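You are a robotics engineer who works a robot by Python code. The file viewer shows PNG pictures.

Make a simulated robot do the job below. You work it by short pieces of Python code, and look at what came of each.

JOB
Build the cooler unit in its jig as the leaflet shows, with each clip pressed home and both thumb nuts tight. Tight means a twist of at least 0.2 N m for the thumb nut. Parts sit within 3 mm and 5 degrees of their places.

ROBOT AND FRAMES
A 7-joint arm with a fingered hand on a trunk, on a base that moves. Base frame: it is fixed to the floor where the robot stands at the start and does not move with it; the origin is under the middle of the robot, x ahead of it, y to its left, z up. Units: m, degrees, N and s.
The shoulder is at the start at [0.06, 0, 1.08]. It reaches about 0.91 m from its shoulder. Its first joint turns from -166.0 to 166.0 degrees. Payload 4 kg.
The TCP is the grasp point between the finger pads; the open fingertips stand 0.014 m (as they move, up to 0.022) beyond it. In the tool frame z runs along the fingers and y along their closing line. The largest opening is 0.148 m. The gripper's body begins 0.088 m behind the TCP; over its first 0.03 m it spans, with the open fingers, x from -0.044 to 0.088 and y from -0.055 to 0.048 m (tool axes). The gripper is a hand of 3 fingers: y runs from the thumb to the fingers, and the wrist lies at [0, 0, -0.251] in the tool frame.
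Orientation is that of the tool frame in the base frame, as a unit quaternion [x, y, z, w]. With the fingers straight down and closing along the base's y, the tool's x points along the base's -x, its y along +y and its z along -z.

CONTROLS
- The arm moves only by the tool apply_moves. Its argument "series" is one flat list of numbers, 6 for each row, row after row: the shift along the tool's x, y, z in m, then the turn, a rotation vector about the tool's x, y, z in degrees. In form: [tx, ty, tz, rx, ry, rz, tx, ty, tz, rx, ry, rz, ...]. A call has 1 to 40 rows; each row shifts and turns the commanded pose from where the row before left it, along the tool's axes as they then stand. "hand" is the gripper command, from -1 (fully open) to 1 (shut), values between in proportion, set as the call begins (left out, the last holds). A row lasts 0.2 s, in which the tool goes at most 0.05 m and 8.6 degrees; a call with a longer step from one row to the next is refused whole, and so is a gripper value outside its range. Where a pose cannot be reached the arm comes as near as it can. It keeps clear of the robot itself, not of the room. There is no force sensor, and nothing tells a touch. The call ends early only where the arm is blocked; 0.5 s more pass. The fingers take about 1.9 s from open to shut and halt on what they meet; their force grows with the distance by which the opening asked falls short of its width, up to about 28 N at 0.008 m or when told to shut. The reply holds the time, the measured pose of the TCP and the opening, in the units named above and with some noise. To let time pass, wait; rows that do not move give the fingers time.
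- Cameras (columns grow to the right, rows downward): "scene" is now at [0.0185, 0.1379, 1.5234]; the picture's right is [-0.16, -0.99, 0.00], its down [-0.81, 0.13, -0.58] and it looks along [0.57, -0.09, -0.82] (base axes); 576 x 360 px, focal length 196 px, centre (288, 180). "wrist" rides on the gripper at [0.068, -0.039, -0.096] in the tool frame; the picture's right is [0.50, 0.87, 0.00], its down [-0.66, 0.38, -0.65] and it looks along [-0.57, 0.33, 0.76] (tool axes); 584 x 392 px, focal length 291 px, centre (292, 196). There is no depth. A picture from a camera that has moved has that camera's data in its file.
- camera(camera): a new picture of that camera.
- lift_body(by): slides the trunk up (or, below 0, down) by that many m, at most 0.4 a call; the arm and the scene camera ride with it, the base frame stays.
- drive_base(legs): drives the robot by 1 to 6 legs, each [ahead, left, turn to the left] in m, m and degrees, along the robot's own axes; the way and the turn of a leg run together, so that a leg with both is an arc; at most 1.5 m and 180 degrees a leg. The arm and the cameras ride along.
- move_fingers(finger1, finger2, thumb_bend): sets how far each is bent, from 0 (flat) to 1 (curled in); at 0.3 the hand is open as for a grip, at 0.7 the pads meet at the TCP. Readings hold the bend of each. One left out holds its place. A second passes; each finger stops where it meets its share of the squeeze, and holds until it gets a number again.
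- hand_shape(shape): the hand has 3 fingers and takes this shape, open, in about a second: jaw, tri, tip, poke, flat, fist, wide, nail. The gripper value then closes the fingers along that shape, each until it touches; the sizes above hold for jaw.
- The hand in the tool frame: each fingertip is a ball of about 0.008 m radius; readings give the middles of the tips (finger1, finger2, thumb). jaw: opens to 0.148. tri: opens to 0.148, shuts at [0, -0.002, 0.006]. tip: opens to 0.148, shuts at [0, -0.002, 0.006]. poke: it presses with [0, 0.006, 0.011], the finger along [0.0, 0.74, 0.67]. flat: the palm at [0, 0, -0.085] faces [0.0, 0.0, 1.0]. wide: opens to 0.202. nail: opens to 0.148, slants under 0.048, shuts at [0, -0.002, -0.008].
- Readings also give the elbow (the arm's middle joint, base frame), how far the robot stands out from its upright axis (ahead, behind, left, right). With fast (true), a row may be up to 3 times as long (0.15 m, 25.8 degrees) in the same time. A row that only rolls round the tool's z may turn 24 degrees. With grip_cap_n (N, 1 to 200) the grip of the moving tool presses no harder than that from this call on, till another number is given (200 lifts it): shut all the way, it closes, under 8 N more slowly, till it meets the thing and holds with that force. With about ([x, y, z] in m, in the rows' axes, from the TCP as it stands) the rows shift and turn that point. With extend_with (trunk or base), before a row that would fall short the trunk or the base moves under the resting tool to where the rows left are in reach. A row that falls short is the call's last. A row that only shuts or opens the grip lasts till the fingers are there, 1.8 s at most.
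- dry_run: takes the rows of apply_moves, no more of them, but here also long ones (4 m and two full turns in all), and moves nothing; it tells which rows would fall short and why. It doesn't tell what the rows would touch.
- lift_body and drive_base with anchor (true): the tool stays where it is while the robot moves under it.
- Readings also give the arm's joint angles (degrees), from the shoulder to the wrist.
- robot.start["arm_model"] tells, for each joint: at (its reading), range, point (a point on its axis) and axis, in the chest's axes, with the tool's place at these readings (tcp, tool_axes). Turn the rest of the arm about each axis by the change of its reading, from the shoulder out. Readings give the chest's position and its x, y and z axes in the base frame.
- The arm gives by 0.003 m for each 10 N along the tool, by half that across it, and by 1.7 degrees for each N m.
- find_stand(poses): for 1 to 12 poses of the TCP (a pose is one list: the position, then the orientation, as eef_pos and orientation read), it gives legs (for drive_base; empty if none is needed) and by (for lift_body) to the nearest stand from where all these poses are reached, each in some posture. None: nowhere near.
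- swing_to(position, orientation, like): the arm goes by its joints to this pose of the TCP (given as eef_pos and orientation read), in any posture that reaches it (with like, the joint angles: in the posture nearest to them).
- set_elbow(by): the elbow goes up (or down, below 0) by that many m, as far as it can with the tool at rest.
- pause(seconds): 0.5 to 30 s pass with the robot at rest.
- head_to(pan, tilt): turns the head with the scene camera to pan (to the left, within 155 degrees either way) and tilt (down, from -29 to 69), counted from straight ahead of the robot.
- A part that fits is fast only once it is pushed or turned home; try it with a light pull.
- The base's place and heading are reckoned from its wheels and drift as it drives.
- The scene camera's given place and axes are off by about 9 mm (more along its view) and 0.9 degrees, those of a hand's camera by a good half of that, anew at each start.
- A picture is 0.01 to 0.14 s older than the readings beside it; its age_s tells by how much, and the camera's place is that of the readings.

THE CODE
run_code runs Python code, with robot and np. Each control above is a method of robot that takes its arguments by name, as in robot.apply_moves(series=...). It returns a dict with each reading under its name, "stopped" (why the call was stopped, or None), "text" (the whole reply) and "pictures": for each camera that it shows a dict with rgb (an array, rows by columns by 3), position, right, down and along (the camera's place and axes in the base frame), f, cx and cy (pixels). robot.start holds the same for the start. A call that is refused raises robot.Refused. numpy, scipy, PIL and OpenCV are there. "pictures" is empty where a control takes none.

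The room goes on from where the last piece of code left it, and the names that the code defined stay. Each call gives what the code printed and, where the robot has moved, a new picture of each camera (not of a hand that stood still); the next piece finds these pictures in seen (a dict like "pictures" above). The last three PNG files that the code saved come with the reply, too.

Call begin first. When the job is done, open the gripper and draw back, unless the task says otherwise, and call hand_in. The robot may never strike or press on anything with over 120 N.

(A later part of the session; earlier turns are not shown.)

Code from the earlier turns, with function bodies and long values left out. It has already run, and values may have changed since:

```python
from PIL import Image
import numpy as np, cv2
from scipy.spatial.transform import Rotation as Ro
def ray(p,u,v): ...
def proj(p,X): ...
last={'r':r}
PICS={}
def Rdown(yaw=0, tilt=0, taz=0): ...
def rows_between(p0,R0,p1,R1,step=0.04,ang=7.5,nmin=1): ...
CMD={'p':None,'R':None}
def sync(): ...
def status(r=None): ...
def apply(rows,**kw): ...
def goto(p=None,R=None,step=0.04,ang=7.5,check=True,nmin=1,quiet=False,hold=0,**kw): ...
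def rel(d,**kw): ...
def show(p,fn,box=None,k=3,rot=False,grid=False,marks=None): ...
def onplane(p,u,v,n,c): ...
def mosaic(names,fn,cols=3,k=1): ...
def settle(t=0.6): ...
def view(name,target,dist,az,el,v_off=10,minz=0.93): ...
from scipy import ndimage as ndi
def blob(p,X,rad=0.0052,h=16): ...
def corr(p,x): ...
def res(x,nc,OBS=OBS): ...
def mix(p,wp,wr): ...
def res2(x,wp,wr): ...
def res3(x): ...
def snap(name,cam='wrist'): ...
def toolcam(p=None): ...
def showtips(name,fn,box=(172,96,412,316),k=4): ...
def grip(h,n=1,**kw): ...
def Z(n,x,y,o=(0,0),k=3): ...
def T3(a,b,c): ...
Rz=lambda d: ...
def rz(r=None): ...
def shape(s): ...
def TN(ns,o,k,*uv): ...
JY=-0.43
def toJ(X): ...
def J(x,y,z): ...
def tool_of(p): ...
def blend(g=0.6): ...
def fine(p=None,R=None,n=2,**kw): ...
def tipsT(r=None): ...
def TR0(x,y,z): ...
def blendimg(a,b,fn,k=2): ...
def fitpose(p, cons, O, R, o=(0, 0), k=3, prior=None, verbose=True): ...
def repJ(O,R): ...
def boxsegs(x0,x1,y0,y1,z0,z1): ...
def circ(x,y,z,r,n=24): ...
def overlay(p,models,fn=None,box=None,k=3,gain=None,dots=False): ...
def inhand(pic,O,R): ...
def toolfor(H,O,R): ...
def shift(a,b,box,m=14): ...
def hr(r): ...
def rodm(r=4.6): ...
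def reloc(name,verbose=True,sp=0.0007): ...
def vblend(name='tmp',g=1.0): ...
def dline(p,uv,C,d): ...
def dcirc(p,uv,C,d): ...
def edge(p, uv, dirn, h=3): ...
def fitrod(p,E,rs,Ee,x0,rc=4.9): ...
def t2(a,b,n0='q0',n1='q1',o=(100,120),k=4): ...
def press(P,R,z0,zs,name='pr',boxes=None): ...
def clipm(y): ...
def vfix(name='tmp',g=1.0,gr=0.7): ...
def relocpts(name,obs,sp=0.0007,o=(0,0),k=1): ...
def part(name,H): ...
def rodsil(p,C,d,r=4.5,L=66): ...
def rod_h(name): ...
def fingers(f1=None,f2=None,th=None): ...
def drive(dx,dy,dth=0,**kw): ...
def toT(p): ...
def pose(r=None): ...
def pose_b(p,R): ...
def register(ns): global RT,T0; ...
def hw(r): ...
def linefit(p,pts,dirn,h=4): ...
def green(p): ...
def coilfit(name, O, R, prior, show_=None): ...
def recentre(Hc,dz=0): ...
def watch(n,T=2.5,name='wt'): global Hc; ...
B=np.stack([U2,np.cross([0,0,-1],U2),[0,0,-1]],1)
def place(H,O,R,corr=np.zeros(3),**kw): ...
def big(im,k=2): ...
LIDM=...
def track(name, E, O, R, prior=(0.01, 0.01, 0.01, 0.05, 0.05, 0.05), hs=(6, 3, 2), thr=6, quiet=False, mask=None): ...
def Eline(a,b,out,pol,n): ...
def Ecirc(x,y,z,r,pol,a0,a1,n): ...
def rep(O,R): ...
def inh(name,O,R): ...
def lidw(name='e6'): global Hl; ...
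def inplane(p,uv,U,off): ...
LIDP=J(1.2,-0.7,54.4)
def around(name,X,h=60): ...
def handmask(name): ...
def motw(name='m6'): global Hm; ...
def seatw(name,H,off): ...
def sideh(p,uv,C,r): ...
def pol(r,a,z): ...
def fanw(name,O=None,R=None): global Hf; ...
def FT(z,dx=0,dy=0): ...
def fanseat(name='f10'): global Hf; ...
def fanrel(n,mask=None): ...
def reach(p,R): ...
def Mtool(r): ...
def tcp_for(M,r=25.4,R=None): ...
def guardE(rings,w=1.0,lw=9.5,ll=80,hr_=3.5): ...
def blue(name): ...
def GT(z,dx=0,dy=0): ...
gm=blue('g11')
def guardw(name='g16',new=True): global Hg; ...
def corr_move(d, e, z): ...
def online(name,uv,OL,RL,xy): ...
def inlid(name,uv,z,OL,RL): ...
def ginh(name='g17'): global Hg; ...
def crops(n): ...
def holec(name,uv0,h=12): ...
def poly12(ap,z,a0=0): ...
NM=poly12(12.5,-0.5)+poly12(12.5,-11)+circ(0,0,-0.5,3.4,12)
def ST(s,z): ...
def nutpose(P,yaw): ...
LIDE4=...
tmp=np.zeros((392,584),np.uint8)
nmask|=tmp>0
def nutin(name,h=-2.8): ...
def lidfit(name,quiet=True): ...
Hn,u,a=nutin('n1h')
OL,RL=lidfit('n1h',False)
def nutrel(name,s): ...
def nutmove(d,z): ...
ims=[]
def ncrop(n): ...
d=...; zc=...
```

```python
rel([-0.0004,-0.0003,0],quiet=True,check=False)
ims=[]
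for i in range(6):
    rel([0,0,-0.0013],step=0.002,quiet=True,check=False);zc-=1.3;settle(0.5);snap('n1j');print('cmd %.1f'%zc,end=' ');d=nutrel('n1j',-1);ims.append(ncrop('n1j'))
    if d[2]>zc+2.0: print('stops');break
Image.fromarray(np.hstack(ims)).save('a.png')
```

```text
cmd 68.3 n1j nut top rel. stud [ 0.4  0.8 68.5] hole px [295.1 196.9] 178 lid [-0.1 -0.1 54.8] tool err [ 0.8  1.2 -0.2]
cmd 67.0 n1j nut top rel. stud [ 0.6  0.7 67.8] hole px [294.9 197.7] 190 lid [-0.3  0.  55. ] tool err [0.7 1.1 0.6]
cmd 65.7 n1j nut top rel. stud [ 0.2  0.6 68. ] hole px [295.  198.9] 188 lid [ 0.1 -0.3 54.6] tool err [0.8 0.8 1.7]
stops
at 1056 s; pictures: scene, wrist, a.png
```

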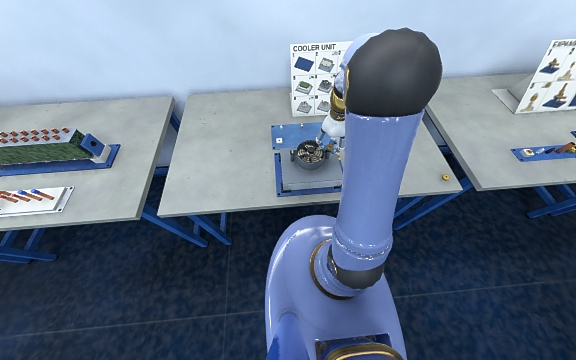

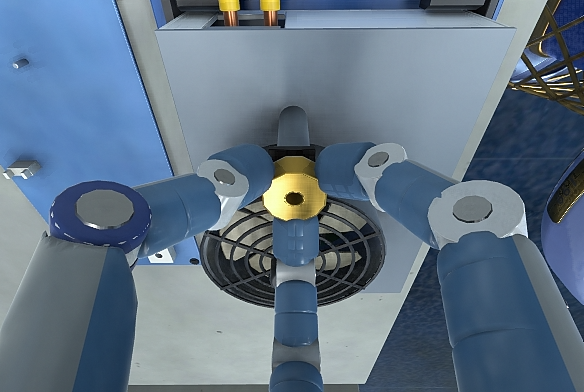

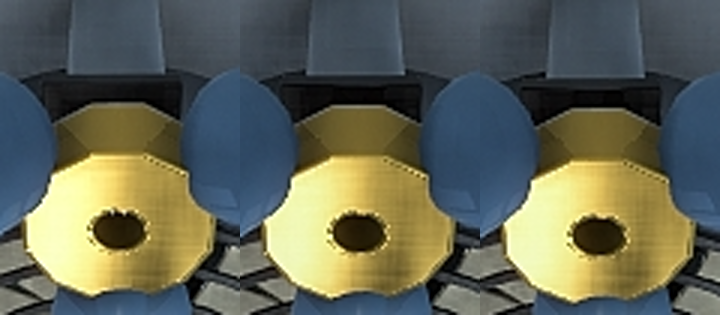

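```python
def cyaw(R=None):
    R=CMD['R'] if R is None else R;return np.degrees(np.arctan2(-R[0,1],R[1,1]))
def turn(deg,dz=0,Hh=None,st=8.0):
    Hh=Hn if Hh is None else Hh
    n=int(np.ceil(abs(deg)/st));p0,R0=CMD['p'].copy(),CMD['R'].copy();A=p0+R0@Hh;rows=[];pp,RR=p0,R0
    for i in range(1,n+1):
        R=Rz(deg*i/n)@R0;p=A+[0,0,dz*i/n]-R@Hh;rows+=rows_between(pp,RR,p,R,0.04,8.4,1);pp,RR=p,R
    r=apply(rows)
    if r.get('stopped'): print('STOPPED',r['stopped']);sync()
    else: CMD['p'],CMD['R']=pp,RR
    return r
def lag(n=3):
    out=[]
    for i in range(n):
        settle(0.5);p,R=pose();out.append(np.degrees(Ro.from_matrix(R@CMD['R'].T).as_rotvec()))
    return np.mean(out,0)
def nutstate(name,s):
    e=lag(1);snap(name);t,Q=tool_of(name)
    try: OL,RL=lidfit(name);d=RL.T@(t-OL)*1000-[20,70*s,0];lid=np.r_[toJ(OL),np.degrees(Ro.from_matrix(Rz(JY).T@RL).as_rotvec())[2]].round(1)
    except Exception as ex: d=np.zeros(3);lid=None
    u,a=holec(name,(293,196),10)
    print('yaw %.0f j7 %.0f'%(cyaw(),last['r']['joint angles'][6]),'lag',e.round(2),'TCP rel stud',d.round(1),'err',((t-CMD['p'])*1000).round(1),'hole',u.round(1),'lid',lid);return e,d,u
Hn=B@np.array([1.2,1.0,-2.0])/1000
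ims=[];nutstate('n1k',-1);ims.append(ncrop('n1k'))
for i in range(5):
    turn(-60,-0.00015);e,d,u=nutstate('n1k%d'%i,-1);ims.append(ncrop('n1k%d'%i))
    if e[2]>0.6: print('torque');break
Image.fromarray(np.hstack(ims)).save('a.png')
```

```text
yaw 60 j7 -166 lag [ 0.3  -0.13 -0.01] TCP rel stud [ 0.8 -0.7 70.7] err [0.8 0.8 1.7] hole [295.  198.9] lid [ 0.1 -0.3 54.6  0.1]
yaw -0 j7 -111 lag [0.   0.   0.27] TCP rel stud [-0.9 -1.7 67.6] err [2.  1.  1.2] hole [294.7 198.7] lid [ 1.8  0.6 56.9 -0.1]
yaw -60 j7 -57 lag [-0.14 -0.18 -0.03] TCP rel stud [-1.3  0.2 70.5] err [1.7 0.4 2.1] hole [294.8 198. ] lid [ 1.4 -0.5 54.7 -0.5]
yaw -120 j7 -6 lag [-0.32 -0.13  0.31] TCP rel stud [-1.3  2.3 69.9] err [1.2 1.4 1.6] hole [294.7 198.4] lid [ 1.5 -0.2 54.7 -0.6]
yaw -180 j7 44 lag [-0.27 -0.31  0.16] TCP rel stud [ 0.4  1.6 69.4] err [0.6 0.5 1.3] hole [294.2 198. ] lid [ 0.2 -0.3 54.8 -0.1]
yaw 120 j7 96 lag [-0.07 -0.09 -0.03] TCP rel stud [ 1.6  0.  69.4] err [1.6 0.2 0.9] hole [294.2 198.6] lid [ 0.8 -0.2 54.3  0. ]
at 1070 s; pictures: scene, wrist, a.png
```

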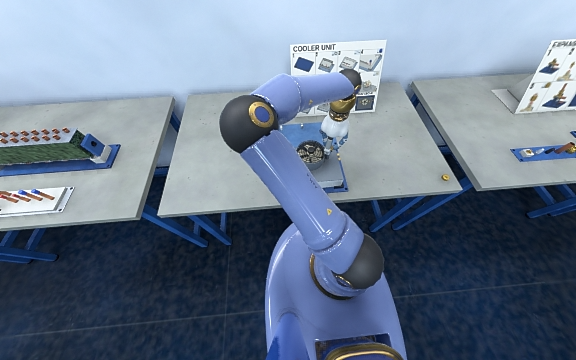

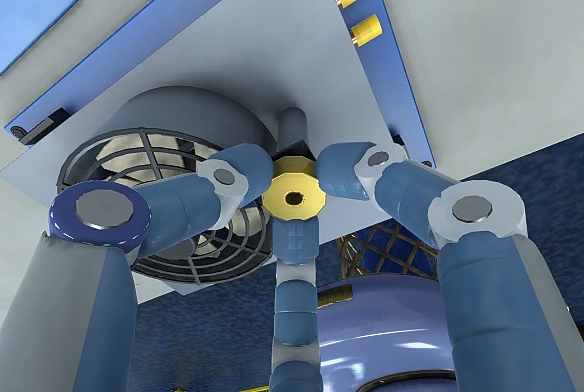

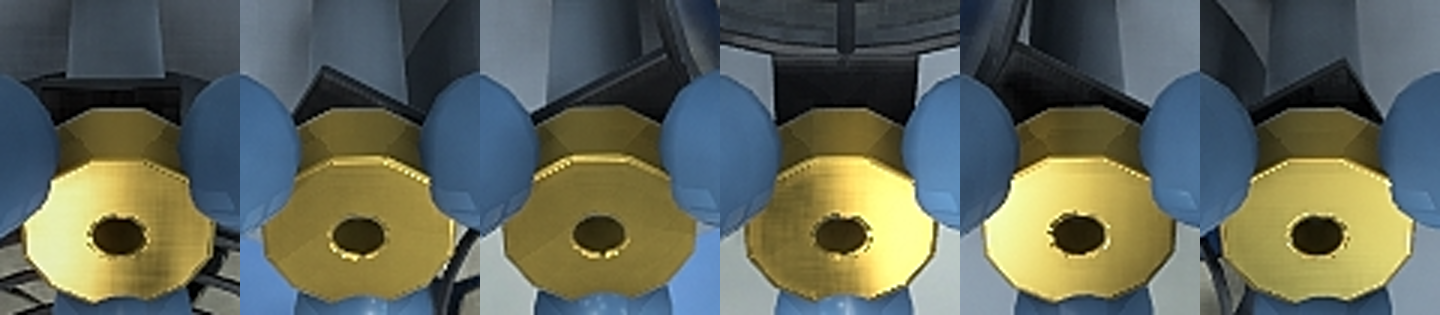

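```python
turn(-60,-0.0003);nutstate('n1l',-1)
def rewind(deg=360):
    grip(hr(27),grip_cap_n=15);settle(0.5)
    rel([0,0,0.005],quiet=True,check=False,step=0.003)
    n=int(np.ceil(deg/20));r=apply([[0,0,0,0,0,-deg/n]]*n)
    if r.get('stopped'): print('STOPPED',r['stopped']);sync()
    else: CMD['R']=Rz(deg)@CMD['R']
    settle(0.8)
rewind(360);status();snap('n1m');print(last['r']['joint angles'])
def nutfree(name,s,uv0=(293,183)):
    OL,RL=lidfit(name);u,a=holec(name,uv0,11);X=online(name,u,OL,RL,(20,70*s));t,Q=tool_of(name);d=RL.T@(t-OL)*1000-[20,70*s,0]
    print(name,'hole',u.round(1),a,'on axis',X,'top %.1f'%(X[2]+0.5),'TCP rel stud',d.round(1),'lid',toJ(OL));return X[2]+0.5,d
nutfree('n1m',-1);show('n1m','a.png',box=(220,90,370,240),k=6)
```

```text
yaw 60 j7 151 lag [-0.21 -0.09  0.31] TCP rel stud [ 1.1 -0.5 69.3] err [1.7 1.5 1.2] hole [294.8 198.1] lid [ 1.   0.2 54.4 -0. ]
t 1080 p [ 0.5766 -0.0593  0.9561] z-axis [ 0.001  0.003 -1.   ] yaw 60.0 grip 0.0386 bend [0.6, 0.6, 0.59] | err mm [2.2 1.1 0.6] deg [ 0.1 -0.1 -0. ]
[-11.2, 19.1, -21.8, 112.7, 9.3, 49.7, -165.6]
n1m hole [295.1 192. ] 184 on axis [ 20.3 -70.   68.5] top 69.0 TCP rel stud [ 1.5 -0.6 73.4] lid [ 1.8 -0.1 54.9]
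at 1080 s; pictures: scene, wrist, a.png
```

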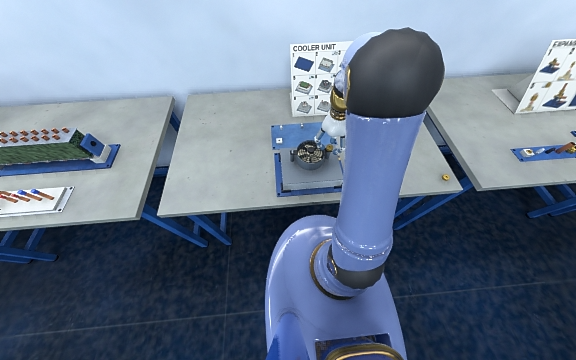

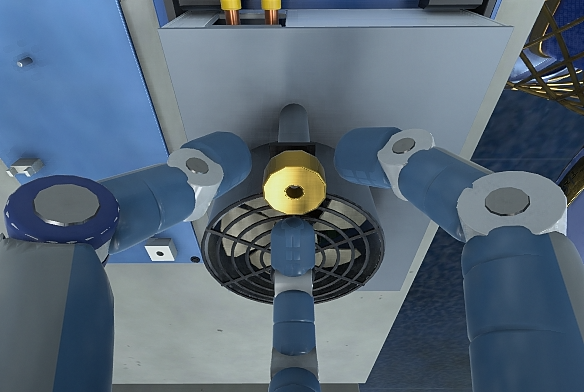

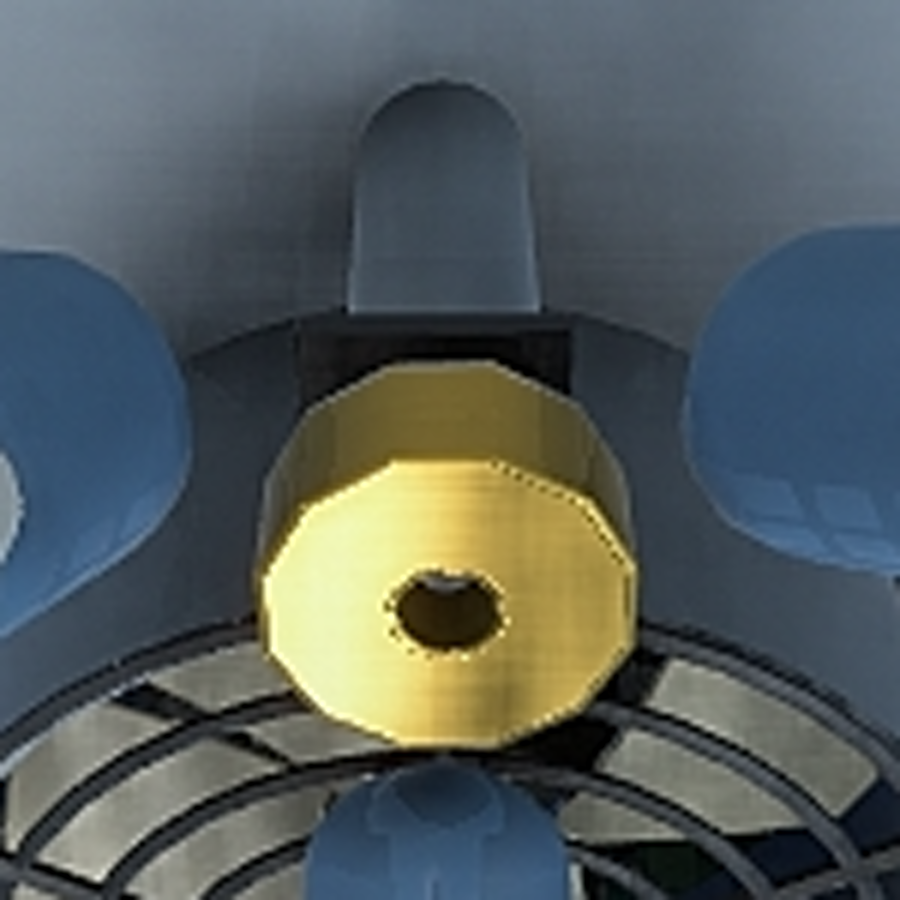

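```python
def nutang(name,Hh=None):
    # outline of the brass region against a 12-gon: returns centre in hand and its turn relative to the hand (mod 30)
    p=PICS[name];im=ndi.gaussian_filter(p['rgb'].astype(float),(0.5,0.5,0));yel=((im[...,0]+im[...,1])/2-im[...,2])/(im.mean(2)+30)
    t,Q=tool_of(name);u,a=holec(name,(294,195),11);o,d=ray(p,*u);o=Q.T@(o-t);d=Q.T@d
    h=0.002 if Hh is None else Hh;C=o+d*(h-o[2])/d[2]
    pts=[]
    for ang in list(range(20,78,2))+list(range(-78,-20,2))+list(range(150,211,2)):
        near=ang>100;z=0.0105 if near else 0.0;dirn=B@np.array(pol(1,ang,0));rr=np.arange(0.0095 if not near else 0.011,0.0155,0.00005)
        uv=proj(p,t+(C+[0,0,z]+rr[:,None]*dirn)@Q.T)-0.5;v=ndi.map_coordinates(yel,[uv[:,1],uv[:,0]],order=1)
        g=np.gradient(ndi.gaussian_filter1d(v,3,mode='nearest'));i=g.argmin()
        if 3<i<len(rr)-4 and v[:i].max()-v[i:].min()>0.2: pts.append((ang,rr[i]*1000,near))
    P=np.array(pts);best=None
    for a0 in np.arange(-15,15,0.25):
        ph=np.radians((P[:,0]-a0+15)%30-15);A=np.stack([(P[:,2]==0)*1.,(P[:,2]==1)*1.,np.cos(np.radians(P[:,0]))*(P[:,2]==0),np.sin(np.radians(P[:,0]))],1)
        y=P[:,1]-12.5/np.cos(ph);w=np.ones(len(y))
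        for it in range(3):
            c=np.linalg.lstsq(A*w[:,None],y*w,rcond=None)[0];r=y-A@c;w=1/np.sqrt(1+(r/0.15)**2)
        s=np.log(1+(r/0.15)**2).sum()
        if best is None or s<best[0]: best=(s,a0)
    return best[1]
print([nutang(n) for n in ['n1g','n1k','n1k0','n1k1','n1k2','n1k3','n1k4','n1l']],nutang('n1m',0.005))
def regrip(top,d,cap=15,above=1.5):
    global Hn
    goto(CMD['p']+Rz(JY)@np.array([-d[0],-d[1],top+above-d[2]])/1000+CMD['R']@(B@np.array([-0.7,-0.6,0]))/1000,step=0.003,quiet=True,check=False);settle(0.5)
    grip(hr(23),grip_cap_n=cap);grip(hr(9),grip_cap_n=cap);settle(0.5);snap('ng')
    Hn,u,a=nutin('ng',-above);print('gripped',rz(),(B.T@Hn*1000).round(1),'angle',nutang('ng'))
def stroke(s,total=360,seg=60,pitch=1.5,name='ns'):
    global ims
    a0=nutang('ng');ims=[ncrop('ng')];done=0
    while done<total:
        turn(-seg,-pitch/1000*seg/360);done+=seg;e,d,u=nutstate(name,s);a=nutang(name);sl=(a-a0+15)%30-15;print('      turned',done,'slip',sl);ims.append(ncrop(name))
        if e[2]>0.6 or abs(sl)>3.5: print('torque');break
    k=len(ims);Image.fromarray(np.vstack([np.hstack((ims+[ims[0]*0]*7)[i:i+7]) for i in range(0,k,7)])).save('a.png');return done
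top,d=nutfree('n1m',-1)
regrip(top,d);rel([0,0,-0.0007],quiet=True,check=False)
done=stroke(-1)
```

```text
[np.float64(-0.5), np.float64(-0.5), np.float64(0.5), np.float64(0.0), np.float64(-0.25), np.float64(-0.5), np.float64(-0.25), np.float64(1.75)] 2.0
n1m hole [295.1 192. ] 184 on axis [ 20.3 -70.   68.5] top 69.0 TCP rel stud [ 1.5 -0.6 73.4] lid [ 1.8 -0.1 54.9]
gripped r [17.7 18.8 18.6] z [4.7 5.5 6.5] [ 1.3  0.2 -1.5] angle 0.25
yaw 0 j7 -111 lag [ 0.07 -0.36  0.16] TCP rel stud [-0.4 -1.5 70.7] err [ 1.6 -0.1  0.3] hole [294.  199.3] lid [ 0.2 -0.  53.2 -0. ]
      turned 60 slip 0.5
yaw -60 j7 -57 lag [-0.21 -0.27  0.23] TCP rel stud [-1.5  0.2 69. ] err [0.7 0.5 0.3] hole [293.3 198.9] lid [ 0.6  0.2 54.6 -0.3]
      turned 120 slip 0.0
yaw -120 j7 -6 lag [-0.36 -0.02  0.31] TCP rel stud [-0.6  0.9 69.8] err [ 0.2 -0.1  1.5] hole [292.7 197.3] lid [ 0.3 -0.2 54.8 -0.5]
      turned 180 slip 1.5
yaw -180 j7 44 lag [-0.24 -0.08  0.05] TCP rel stud [ 0.5  1.  69.2] err [1.4 0.5 1. ] hole [293.1 197.1] lid [ 1.3 -0.2 54.7 -0.2]
      turned 240 slip 0.5
yaw 120 j7 96 lag [-0.07 -0.09  0.12] TCP rel stud [ 1.5 -0.2 69.5] err [1.2 2.  1.9] hole [293.4 197.4] lid [ 0.3  1.3 55.1 -0.1]
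      turned 300 slip 2.0
yaw 60 j7 150 lag [-0.11 -0.04  0.15] TCP rel stud [ 0.5 -1.3 69.4] err [1.6 0.5 1.5] hole [293.6 198.2] lid [ 0.1 -0.4 54.3  0.3]
      turned 360 slip -0.25
at 1099 s; pictures: scene, wrist, a.png
```

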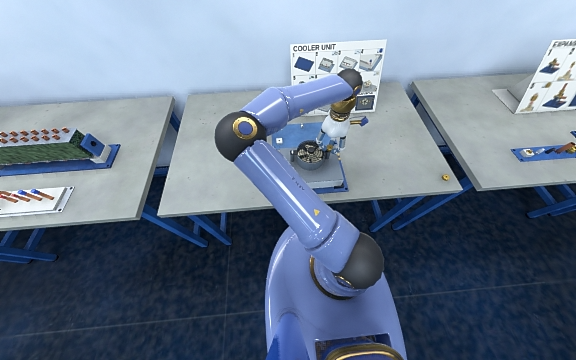

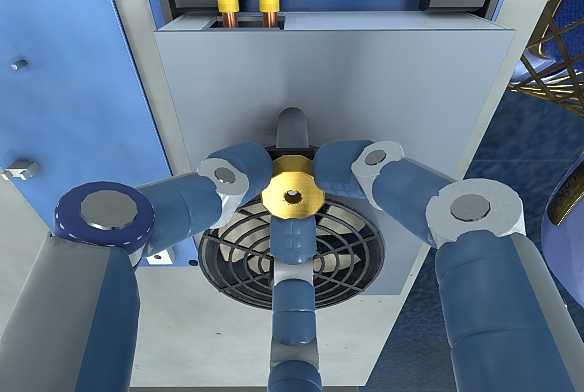

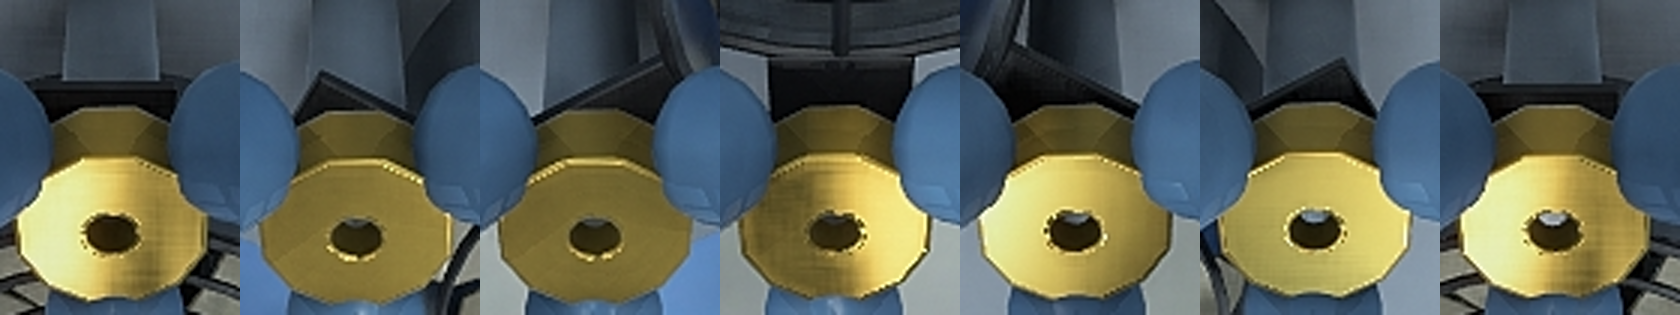

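```python
rewind(360);snap('n1n');top,d=nutfree('n1n',-1,(294,190));show('n1n','b.png',box=(240,120,350,230),k=6)
regrip(top,d);rel([0,0,-0.0005],quiet=True,check=False)
done=stroke(-1,pitch=1.2)
```

```text
n1n hole [294.  189.7] 143 on axis [ 19.8 -70.   68.2] top 68.7 TCP rel stud [ 0.6 -1.4 75.6] lid [ 0.6 -0.1 54.6]
gripped r [17.6 18.5 18.8] z [5.7 6.5 5.8] [ 1.6  0.3 -1.5] angle 2.5
yaw 0 j7 -111 lag [-0.26 -0.2  -0.18] TCP rel stud [-1.1 -0.3 67.9] err [ 0.8 -0.1  1.7] hole [291.4 198.9] lid [ 0.  -0.3 55.  -0.2]
      turned 60 slip -3.0
yaw -60 j7 -57 lag [-0.3  -0.2   0.02] TCP rel stud [-1.2  1.9 68.9] err [0.9 0.7 2.6] hole [290.1 199.1] lid [ 0.7 -0.  54.6 -0.8]
      turned 120 slip -3.0
yaw -120 j7 -6 lag [-0.26  0.02 -0.1 ] TCP rel stud [ 0.1  2.6 68.3] err [1.6 0.5 2.8] hole [291.2 199.3] lid [ 0.6 -0.2 55.2 -0.2]
      turned 180 slip -0.75
yaw -180 j7 44 lag [-0.1   0.13 -0.18] TCP rel stud [ 1.2  0.3 67.9] err [1.5 0.1 1.9] hole [291.7 199.2] lid [ 0.4  1.1 54.7  0.2]
      turned 240 slip -2.5
yaw 120 j7 96 lag [-0.09  0.07 -0.03] TCP rel stud [ 1.4 -0.3 68. ] err [0.8 1.1 2.4] hole [292.8 198.6] lid [-0.   1.3 54.8  0. ]
      turned 300 slip -0.75
yaw 60 j7 151 lag [-0.15  0.06 -0.17] TCP rel stud [ 0.3 -0.7 68.3] err [1.7 1.5 1.8] hole [293.5 198.5] lid [ 0.5  0.9 53.8  0.2]
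      turned 360 slip -1.0
at 1126 s; pictures: scene, wrist, b.png, a.png
```

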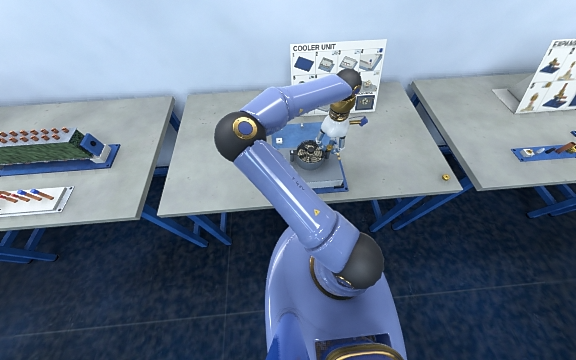

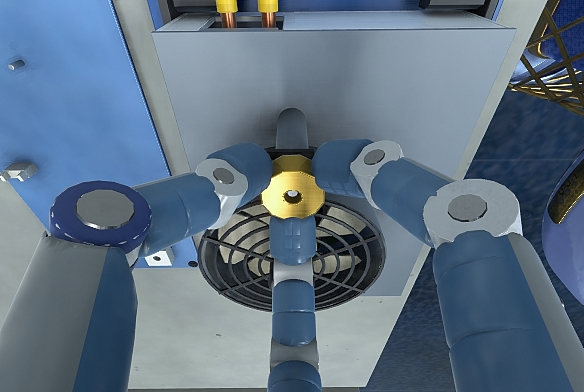

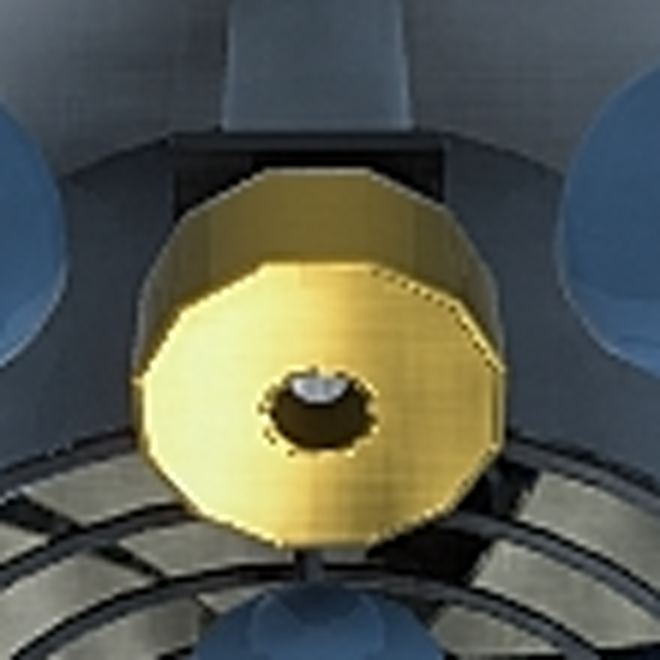

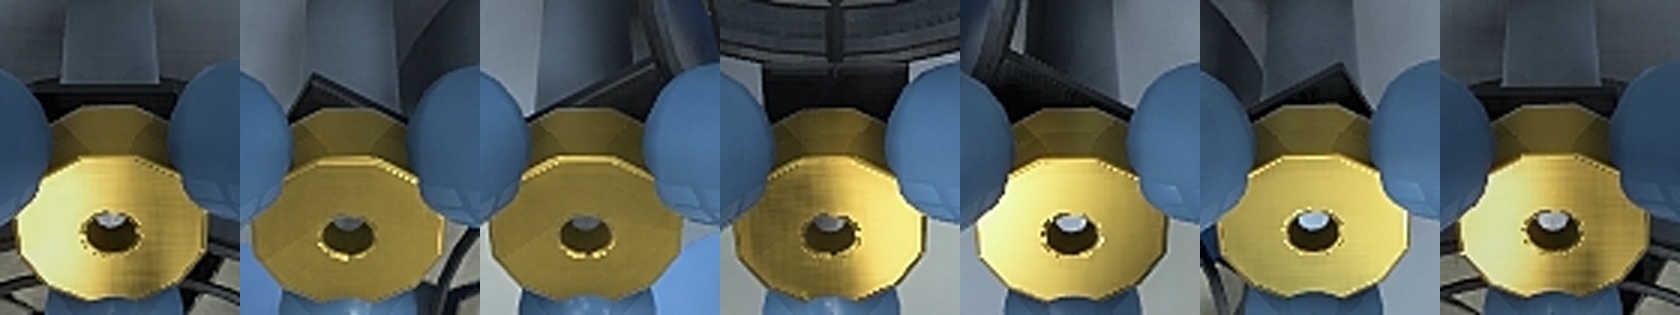

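```python
def holec(name,uv0,h=12):
    im=PICS[name]['rgb'].astype(float);g=im[...,0]+im[...,1];bl=im[...,2]-0.85*im[...,0]
    u=np.array(uv0,float)
    for it in range(4):
        x0,y0=int(u[0]-h),int(u[1]-h);sl=(slice(y0,y0+2*h+1),slice(x0,x0+2*h+1));c=g[sl];lo=np.percentile(c,4);hi=np.median(np.r_[c[0],c[-1],c[:,0],c[:,-1]])
        m=(c<(lo+hi)/2)|(bl[sl]>0);m=ndi.binary_opening(ndi.binary_fill_holes(ndi.binary_closing(m)),iterations=1);lab,n=ndi.label(m);k=max(range(1,n+1),key=lambda i:(lab==i).sum());m=lab==k
        yy,xx=np.nonzero(m);hull=cv2.convexHull(np.stack([xx,yy],1).astype(np.int32));m=cv2.fillConvexPoly(np.zeros(m.shape,np.uint8),hull,1)>0
        yy,xx=np.nonzero(m);u=np.array([x0+xx.mean()+0.5,y0+yy.mean()+0.5])
    return u,m.sum()
nutfree('n1m',-1,(294,190));nutfree('n1n',-1,(294,190))
rewind(360);snap('n1o');top,d=nutfree('n1o',-1,(294,190));show('n1o','b.png',box=(240,120,350,230),k=6)
regrip(top,d,above=2.0);rel([0,0,-0.0003],quiet=True,check=False)
done=stroke(-1,pitch=1.0)
```

```text
n1m hole [295.2 192.1] 195 on axis [ 20.3 -70.   68.5] top 69.0 TCP rel stud [ 1.5 -0.6 73.4] lid [ 1.8 -0.1 54.9]
n1n hole [293.9 188.4] 196 on axis [ 19.8 -70.   67.4] top 67.9 TCP rel stud [ 0.6 -1.4 75.6] lid [ 0.6 -0.1 54.6]
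n1o hole [293.2 189.6] 196 on axis [ 20.  -70.   66.7] top 67.2 TCP rel stud [ 0.5 -1.2 73.9] lid [ 0.4  0.6 54.5]
gripped r [18.9 18.1 17.1] z [4.9 5.9 6. ] [ 0.7  1.  -2. ] angle 0.25
yaw 0 j7 -111 lag [-0.13 -0.1   0.16] TCP rel stud [-0.8 -1.5 66.3] err [ 1.1 -0.3  3.4] hole [294.7 196.2] lid [ 0.7  0.  57.2 -0.3]
      turned 60 slip -0.25
yaw -60 j7 -58 lag [-0.14 -0.18  0.02] TCP rel stud [-2.6  0.2 68.2] err [-0.1 -0.8  3. ] hole [295.3 197.2] lid [ 0.9 -1.2 54.7 -0.8]
      turned 120 slip 0.5
yaw -120 j7 -6 lag [-0.02 -0.26  0.15] TCP rel stud [-1.7  1.2 68.5] err [-0.   0.2  3. ] hole [295.4 195. ] lid [-0.1 -0.2 54.3 -0.7]
      turned 180 slip 2.25
yaw -180 j7 44 lag [-0.03 -0.23 -0.07] TCP rel stud [-0.8  1.3 66.9] err [0.9 1.4 2.9] hole [294.5 196. ] lid [ 0.7  1.4 55.5 -0.2]
      turned 240 slip 0.25
yaw 120 j7 96 lag [-0.16 -0.02  0.12] TCP rel stud [ 1.6  0.5 68.1] err [1.  0.8 3.5] hole [294.9 195.3] lid [-0.5  0.9 54.7 -0.4]
      turned 300 slip 1.25
yaw 60 j7 150 lag [ 0.04 -0.11  0.15] TCP rel stud [ 1.5 -0.6 68.3] err [1.4 0.7 3.6] hole [295.8 194.6] lid [-0.5  0.4 54.4 -0.1]
      turned 360 slip 1.5
at 1152 s; pictures: scene, wrist, b.png, a.png
```

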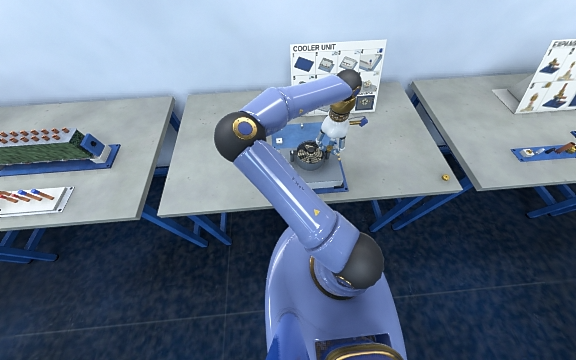

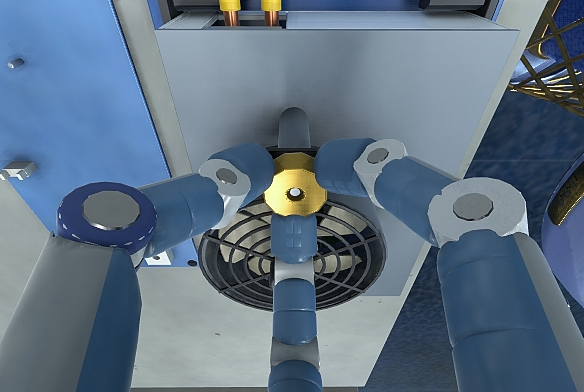

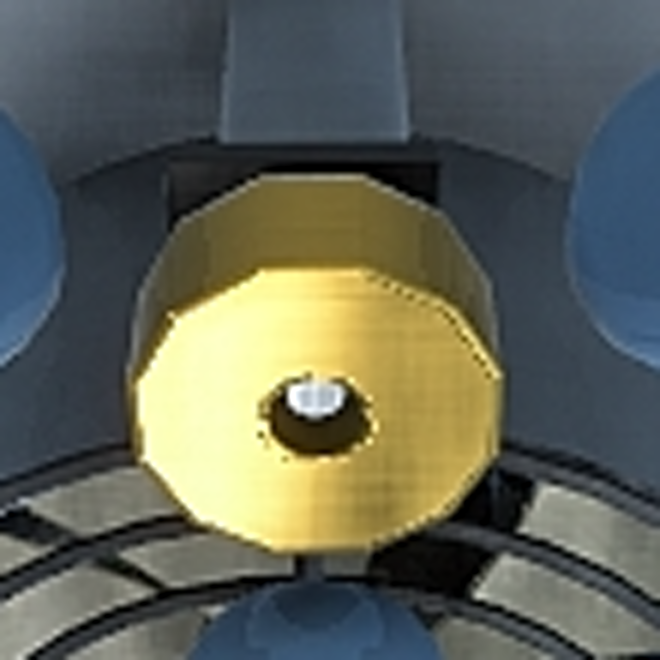

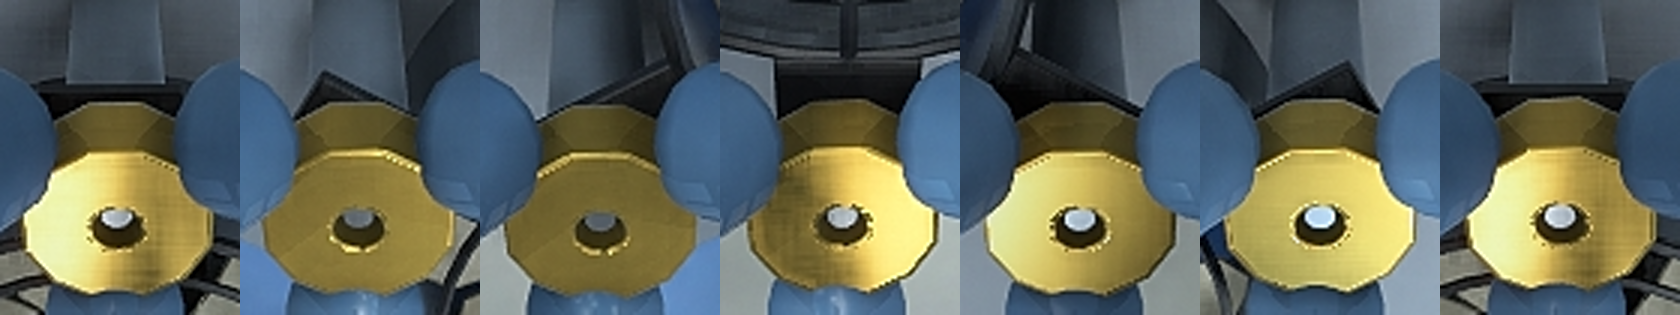

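```python
rewind(360);snap('n1p');top,d=nutfree('n1p',-1,(294,190));status()
regrip(top,d,above=68.9-top);status()
done=stroke(-1,seg=40,pitch=0.3)
```

```text
n1p hole [297.7 186.1] 200 on axis [ 19.9 -70.   65.6] top 66.1 TCP rel stud [ 2.2  0.1 73.4] lid [-0.   0.4 54. ]
t 1160 p [ 0.5754 -0.0583  0.9548] z-axis [ 0.003  0.003 -1.   ] yaw 60.0 grip 0.0378 bend [0.59, 0.6, 0.6] | err mm [1.7 1.  2.6] deg [ 0.2 -0.2 -0. ]
gripped r [16.2 19.1 17. ] z [5.4 5.1 4.9] [ 1.   0.1 -2.8] angle 2.25
t 1163 p [ 0.5728 -0.0592  0.9515] z-axis [ 0.003  0.003 -1.   ] yaw 60.0 grip 0.0225 bend [0.65, 0.65, 0.64] | err mm [0.8 0.9 3.8] deg [ 0.2 -0.2 -0. ]
yaw 20 j7 -129 lag [ 0.   -0.11  0.17] TCP rel stud [-1.2 -0.8 67.4] err [1.6 0.2 3.2] hole [293.3 194.7] lid [-0.3 -0.4 55.5  0.2]
      turned 40 slip 4.25
torque
at 1165 s; pictures: scene, wrist, a.png
```

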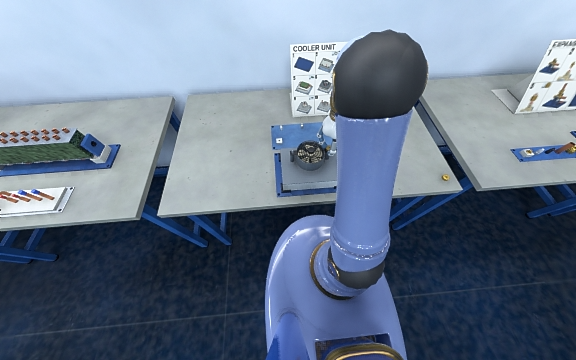

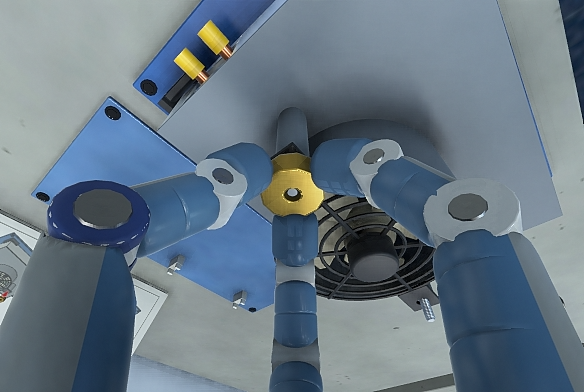

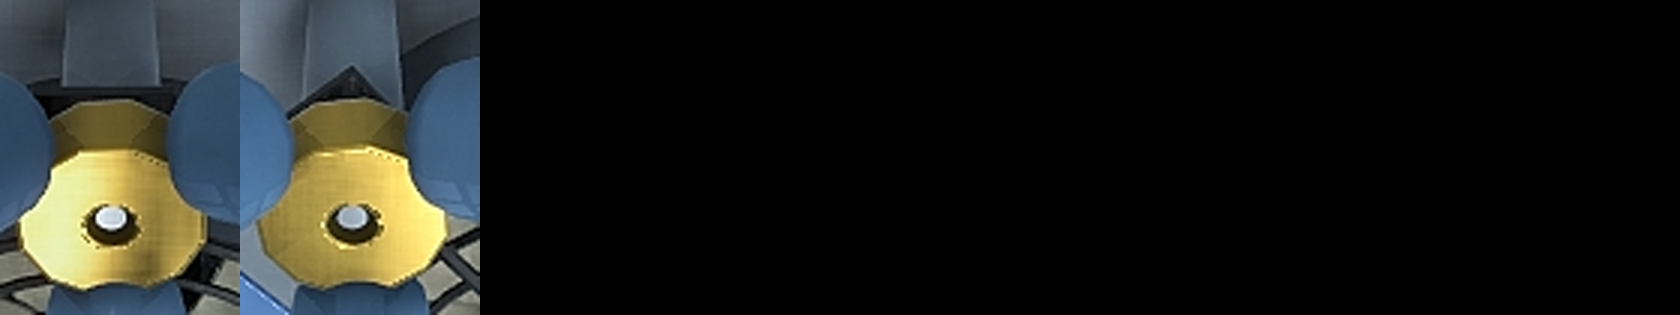

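```python
ims=[ncrop('ns')]
for i in range(6):
    turn(-10);e,d,u=nutstate('ns',-1);print('   angle',nutang('ns'),rz());ims.append(ncrop('ns'))
    if e[2]>0.8: break
Image.fromarray(np.hstack(ims)).save('a.png')
```

```text
yaw 10 j7 -120 lag [ 0.1  -0.23  0.41] TCP rel stud [-1.1  0.1 67.1] err [2.1 0.2 3. ] hole [292.6 195. ] lid [ 0.7 -1.  55.6 -0.4]
   angle 7.0 r [16.2 19.1 17. ] z [5.4 5.1 4.9]
yaw 0 j7 -111 lag [-0.24 -0.08  0.4 ] TCP rel stud [-3.7 -0.6 68.4] err [1.6 0.4 3.6] hole [292.4 194.8] lid [ 2.8  0.  54.9 -0.4]
   angle 7.5 r [16.2 19.1 17. ] z [5.4 5.1 4.9]
yaw -10 j7 -102 lag [-0.03 -0.11  0.26] TCP rel stud [-1.7 -0.6 68.5] err [1.9 0.1 3.5] hole [292.4 194.9] lid [ 0.9 -0.1 54.7 -0.3]
   angle 8.0 r [16.2 19.1 17. ] z [5.4 5.1 4.9]
yaw -20 j7 -93 lag [0.   0.   0.41] TCP rel stud [-4.2 -0.6 68.7] err [1.6 0.9 3.9] hole [292.4 194.9] lid [ 3.   0.7 54.9 -0.4]
   angle 10.5 r [16.2 19.1 17.6] z [5.4 5.1 4.8]
yaw -30 j7 -84 lag [-0.21  0.09  0.64] TCP rel stud [-2.4 -0.2 68.2] err [1.  0.1 3.1] hole [291.5 195.8] lid [ 0.5 -0.2 54.6 -0.3]
   angle -14.25 r [16.2 19.1 17.6] z [5.4 5.1 4.8]
yaw -40 j7 -76 lag [-0.11 -0.2   0.41] TCP rel stud [-1.1  1.7 69.5] err [1.4 1.7 4.3] hole [289.1 197.1] lid [-0.6 -0.4 54.5 -0.2]
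   angle -10.75 r [16.7 19.8 18.7] z [4.6 6.5 4.9]
at 1172 s; pictures: scene, wrist, a.png
```

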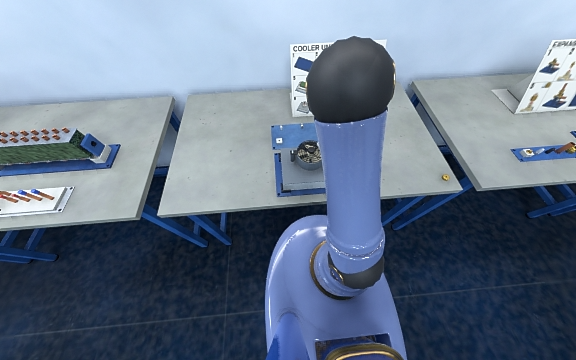

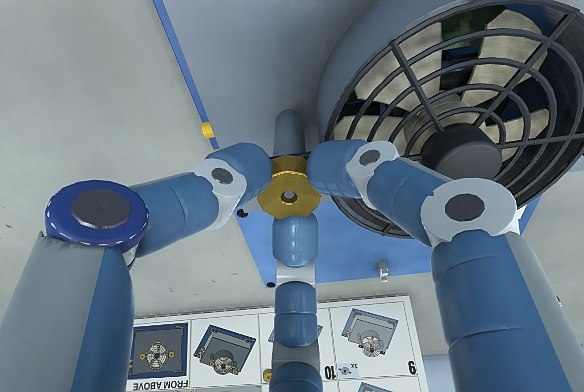

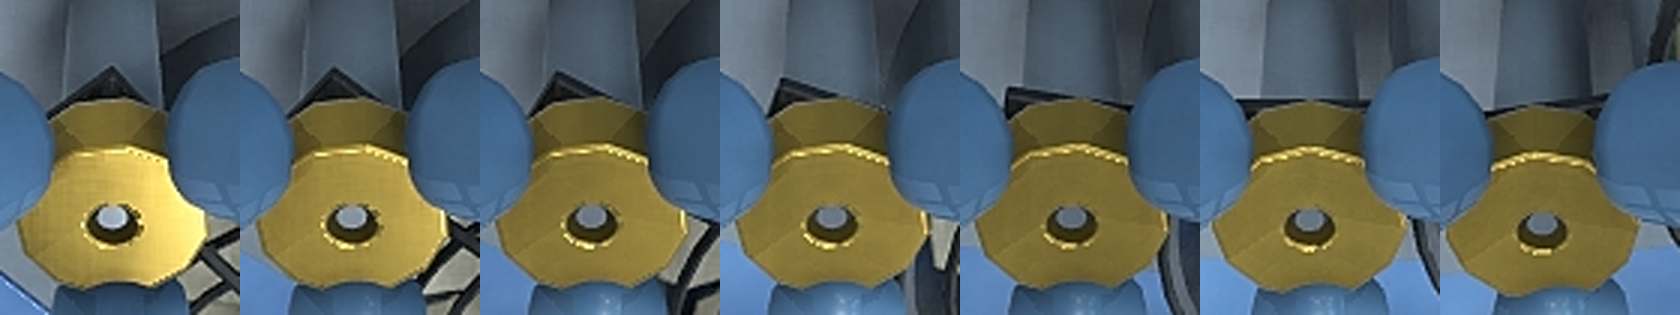

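```python
ims=[ncrop('ns')];ap=nutang('ns')
for i in range(5):
    turn(-8);e,d,u=nutstate('ns',-1);a=nutang('ns');sl=(a-ap+10)%30-10;ap=a;print('   angle',a,'nut turned',8-sl,rz());ims.append(ncrop('ns'))
    if e[2]>0.95: break
e1=lag(3);print('loaded',e1.round(2))
grip(hr(27),grip_cap_n=15);e2=lag(3);print('free',e2.round(2),'torque about %.2f Nm'%((e1[2]-e2[2])/1.7));snap('n1q');print(nutang('n1q'));ims.append(ncrop('n1q'));status()
Image.fromarray(np.hstack(ims)).save('a.png')
```

```text
yaw -48 j7 -68 lag [-0.08 -0.35  0.12] TCP rel stud [-2.3  0.6 69.5] err [ 1.9 -0.2  4.6] hole [291.5 194. ] lid [ 1.1 -1.  54.7 -0.1]
   angle -4.5 nut turned 1.75 r [17.  18.1 16.5] z [6.  4.9 5.3]
yaw -56 j7 -61 lag [-0.08 -0.51  0.19] TCP rel stud [-1.2  0.1 69.9] err [ 1.9 -1.   4.9] hole [292.7 192.1] lid [ 0.9 -1.1 54.7 -0.7]
   angle 3.75 nut turned -0.25 r [18.4 18.1 18.5] z [6.3 4.9 4.9]
yaw -64 j7 -54 lag [ 0.09 -0.07  0.12] TCP rel stud [-2.2 -0.1 70. ] err [ 2.  -1.6  5.2] hole [293.8 191. ] lid [ 2.  -1.3 54.8 -0.7]
   angle 11.75 nut turned 0.0 r [19.1 18.4 18.5] z [6.6 5.1 4.9]
yaw -72 j7 -47 lag [ 0.17 -0.16  0.33] TCP rel stud [-3.1  0.2 69.3] err [1.2 0.4 4.3] hole [293.5 192.6] lid [ 1.5  0.4 54.7 -0.2]
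   angle -11.25 nut turned 1.0 r [16.8 18.2 17.9] z [6.4 5.4 4.6]
yaw -80 j7 -41 lag [ 0.15 -0.17  0.27] TCP rel stud [-3.   1.5 69.7] err [1.8 0.7 4.8] hole [291.9 194. ] lid [ 2.2 -0.4 54.8 -0.3]
   angle -4.0 nut turned 0.75 r [16.6 19.6 17.9] z [5.  5.2 4.6]
loaded [ 0.15 -0.17  0.27]
free [-0.01 -0.16  0.01] torque about 0.15 Nm
-2.75
t 1182 p [ 0.5726 -0.0567  0.9519] z-axis [ 0.003 -0.    -1.   ] yaw -80.0 grip 0.0385 bend [0.6, 0.6, 0.59] | err mm [1.4 1.6 4.2] deg [-0.  -0.2  0. ]
at 1182 s; pictures: scene, wrist, a.png
```

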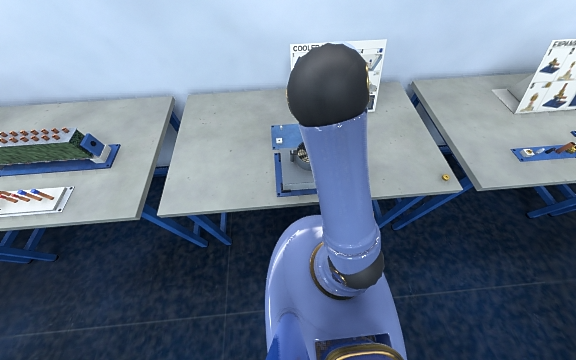

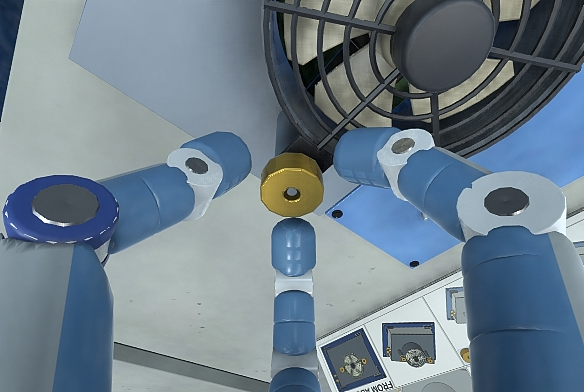

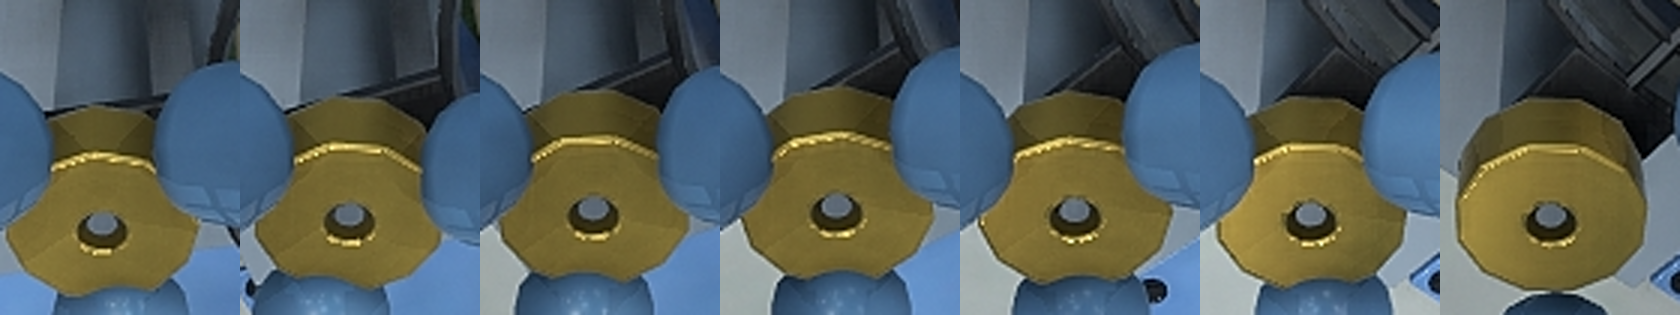

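```python
def zread(n=3):
    zs=[]
    for i in range(n): settle(0.5);zs.append(pose()[0])
    return np.mean(zs,0)
def centre(name,h,tgt=(0.8,0.5)):
    snap(name);X,u,a=nutin(name,h);e=B.T@X*1000;print('nut in hand',e.round(1),u.round(1),a);dd=CMD['R']@(B@np.array([e[0]-tgt[0],e[1]-tgt[1],0]))/1000
    rel([dd[0],dd[1],0],quiet=True,check=False);settle(0.5)
rel([0,0,0.004],quiet=True,check=False)
goto(CMD['p'],Rdown(7.25),quiet=True,check=False)
z=zread()[2];rel([0,0,0.9497-z],quiet=True,check=False,step=0.002);z=zread();print(z)
centre('n1r',-1.8);centre('n1r',-1.8);e0=lag(3);print('free',e0.round(2),nutang('n1r'))
grip(hr(23),grip_cap_n=200);grip(1,grip_cap_n=200);settle(0.5);snap('ng');Hn,u,a=nutin('ng',-1.8);ap=nutang('ng');print(rz(),(B.T@Hn*1000).round(1),ap,lag(2).round(2))
ims=[ncrop('ng')];tot=0
for i in range(6):
    turn(-6);e,d,u=nutstate('ns',-1);a=nutang('ns');sl=(a-ap+10)%30-10;ap=a;tot+=6-sl;print('   angle',a,'nut turned',6-sl,'total',tot,rz());ims.append(ncrop('ns'))
    if e[2]-e0[2]>0.8: break
Image.fromarray(np.hstack(ims)).save('a.png')
```

```text
[ 0.5732 -0.0591  0.9499]
nut in hand [-0.2 -0.8 -1.8] [290.  194.7] 180
nut in hand [ 0.5  0.6 -1.8] [293.7 196.1] 167
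free [ 0.12  0.11 -0.23] 0.0
r [16.8 18.5 17.1] z [2.9 2.3 3. ] [ 0.2  0.2 -1.8] 0.25 [ 0.11 -0.01 -0.23]
yaw 1 j7 -112 lag [ 0.11 -0.01  0.19] TCP rel stud [-0.9 -0.8 65.4] err [ 2.2 -0.   4.3] hole [293.2 194.6] lid [ 0.4 -0.5 57.3 -0.6]
   angle 5.5 nut turned 0.75 total 0.75 r [17.4 18.3 17.1] z [2.3 2.3 3. ]
yaw -5 j7 -108 lag [ 0.11 -0.02  0.19] TCP rel stud [-2.  -0.9 68.1] err [ 2.2 -0.1  4.5] hole [293.6 194.7] lid [ 1.3 -0.6 54.7 -0.4]
   angle 12.25 nut turned -0.75 total 0.0 r [16.2 17.6 17.1] z [4.2 4.  3. ]
yaw -11 j7 -102 lag [ 0.09 -0.14  0.33] TCP rel stud [-2.4 -0.8 67.7] err [1.8 0.6 4.1] hole [292.7 196.2] lid [ 1.6  0.1 54.7 -0.6]
   angle -14.5 nut turned 2.75 total 2.75 r [17.1 18.7 17.1] z [2.8 3.4 3. ]
yaw -17 j7 -97 lag [ 0.05 -0.25  0.71] TCP rel stud [-0.9  0.3 67.7] err [0.1 2.2 4.5] hole [289.6 198.9] lid [-1.8  0.6 55.2 -0.5]
   angle -11.25 nut turned 2.75 total 5.5 r [15.4 19.4 17.1] z [3.  4.2 3. ]
at 1200 s; pictures: scene, wrist, a.png
```

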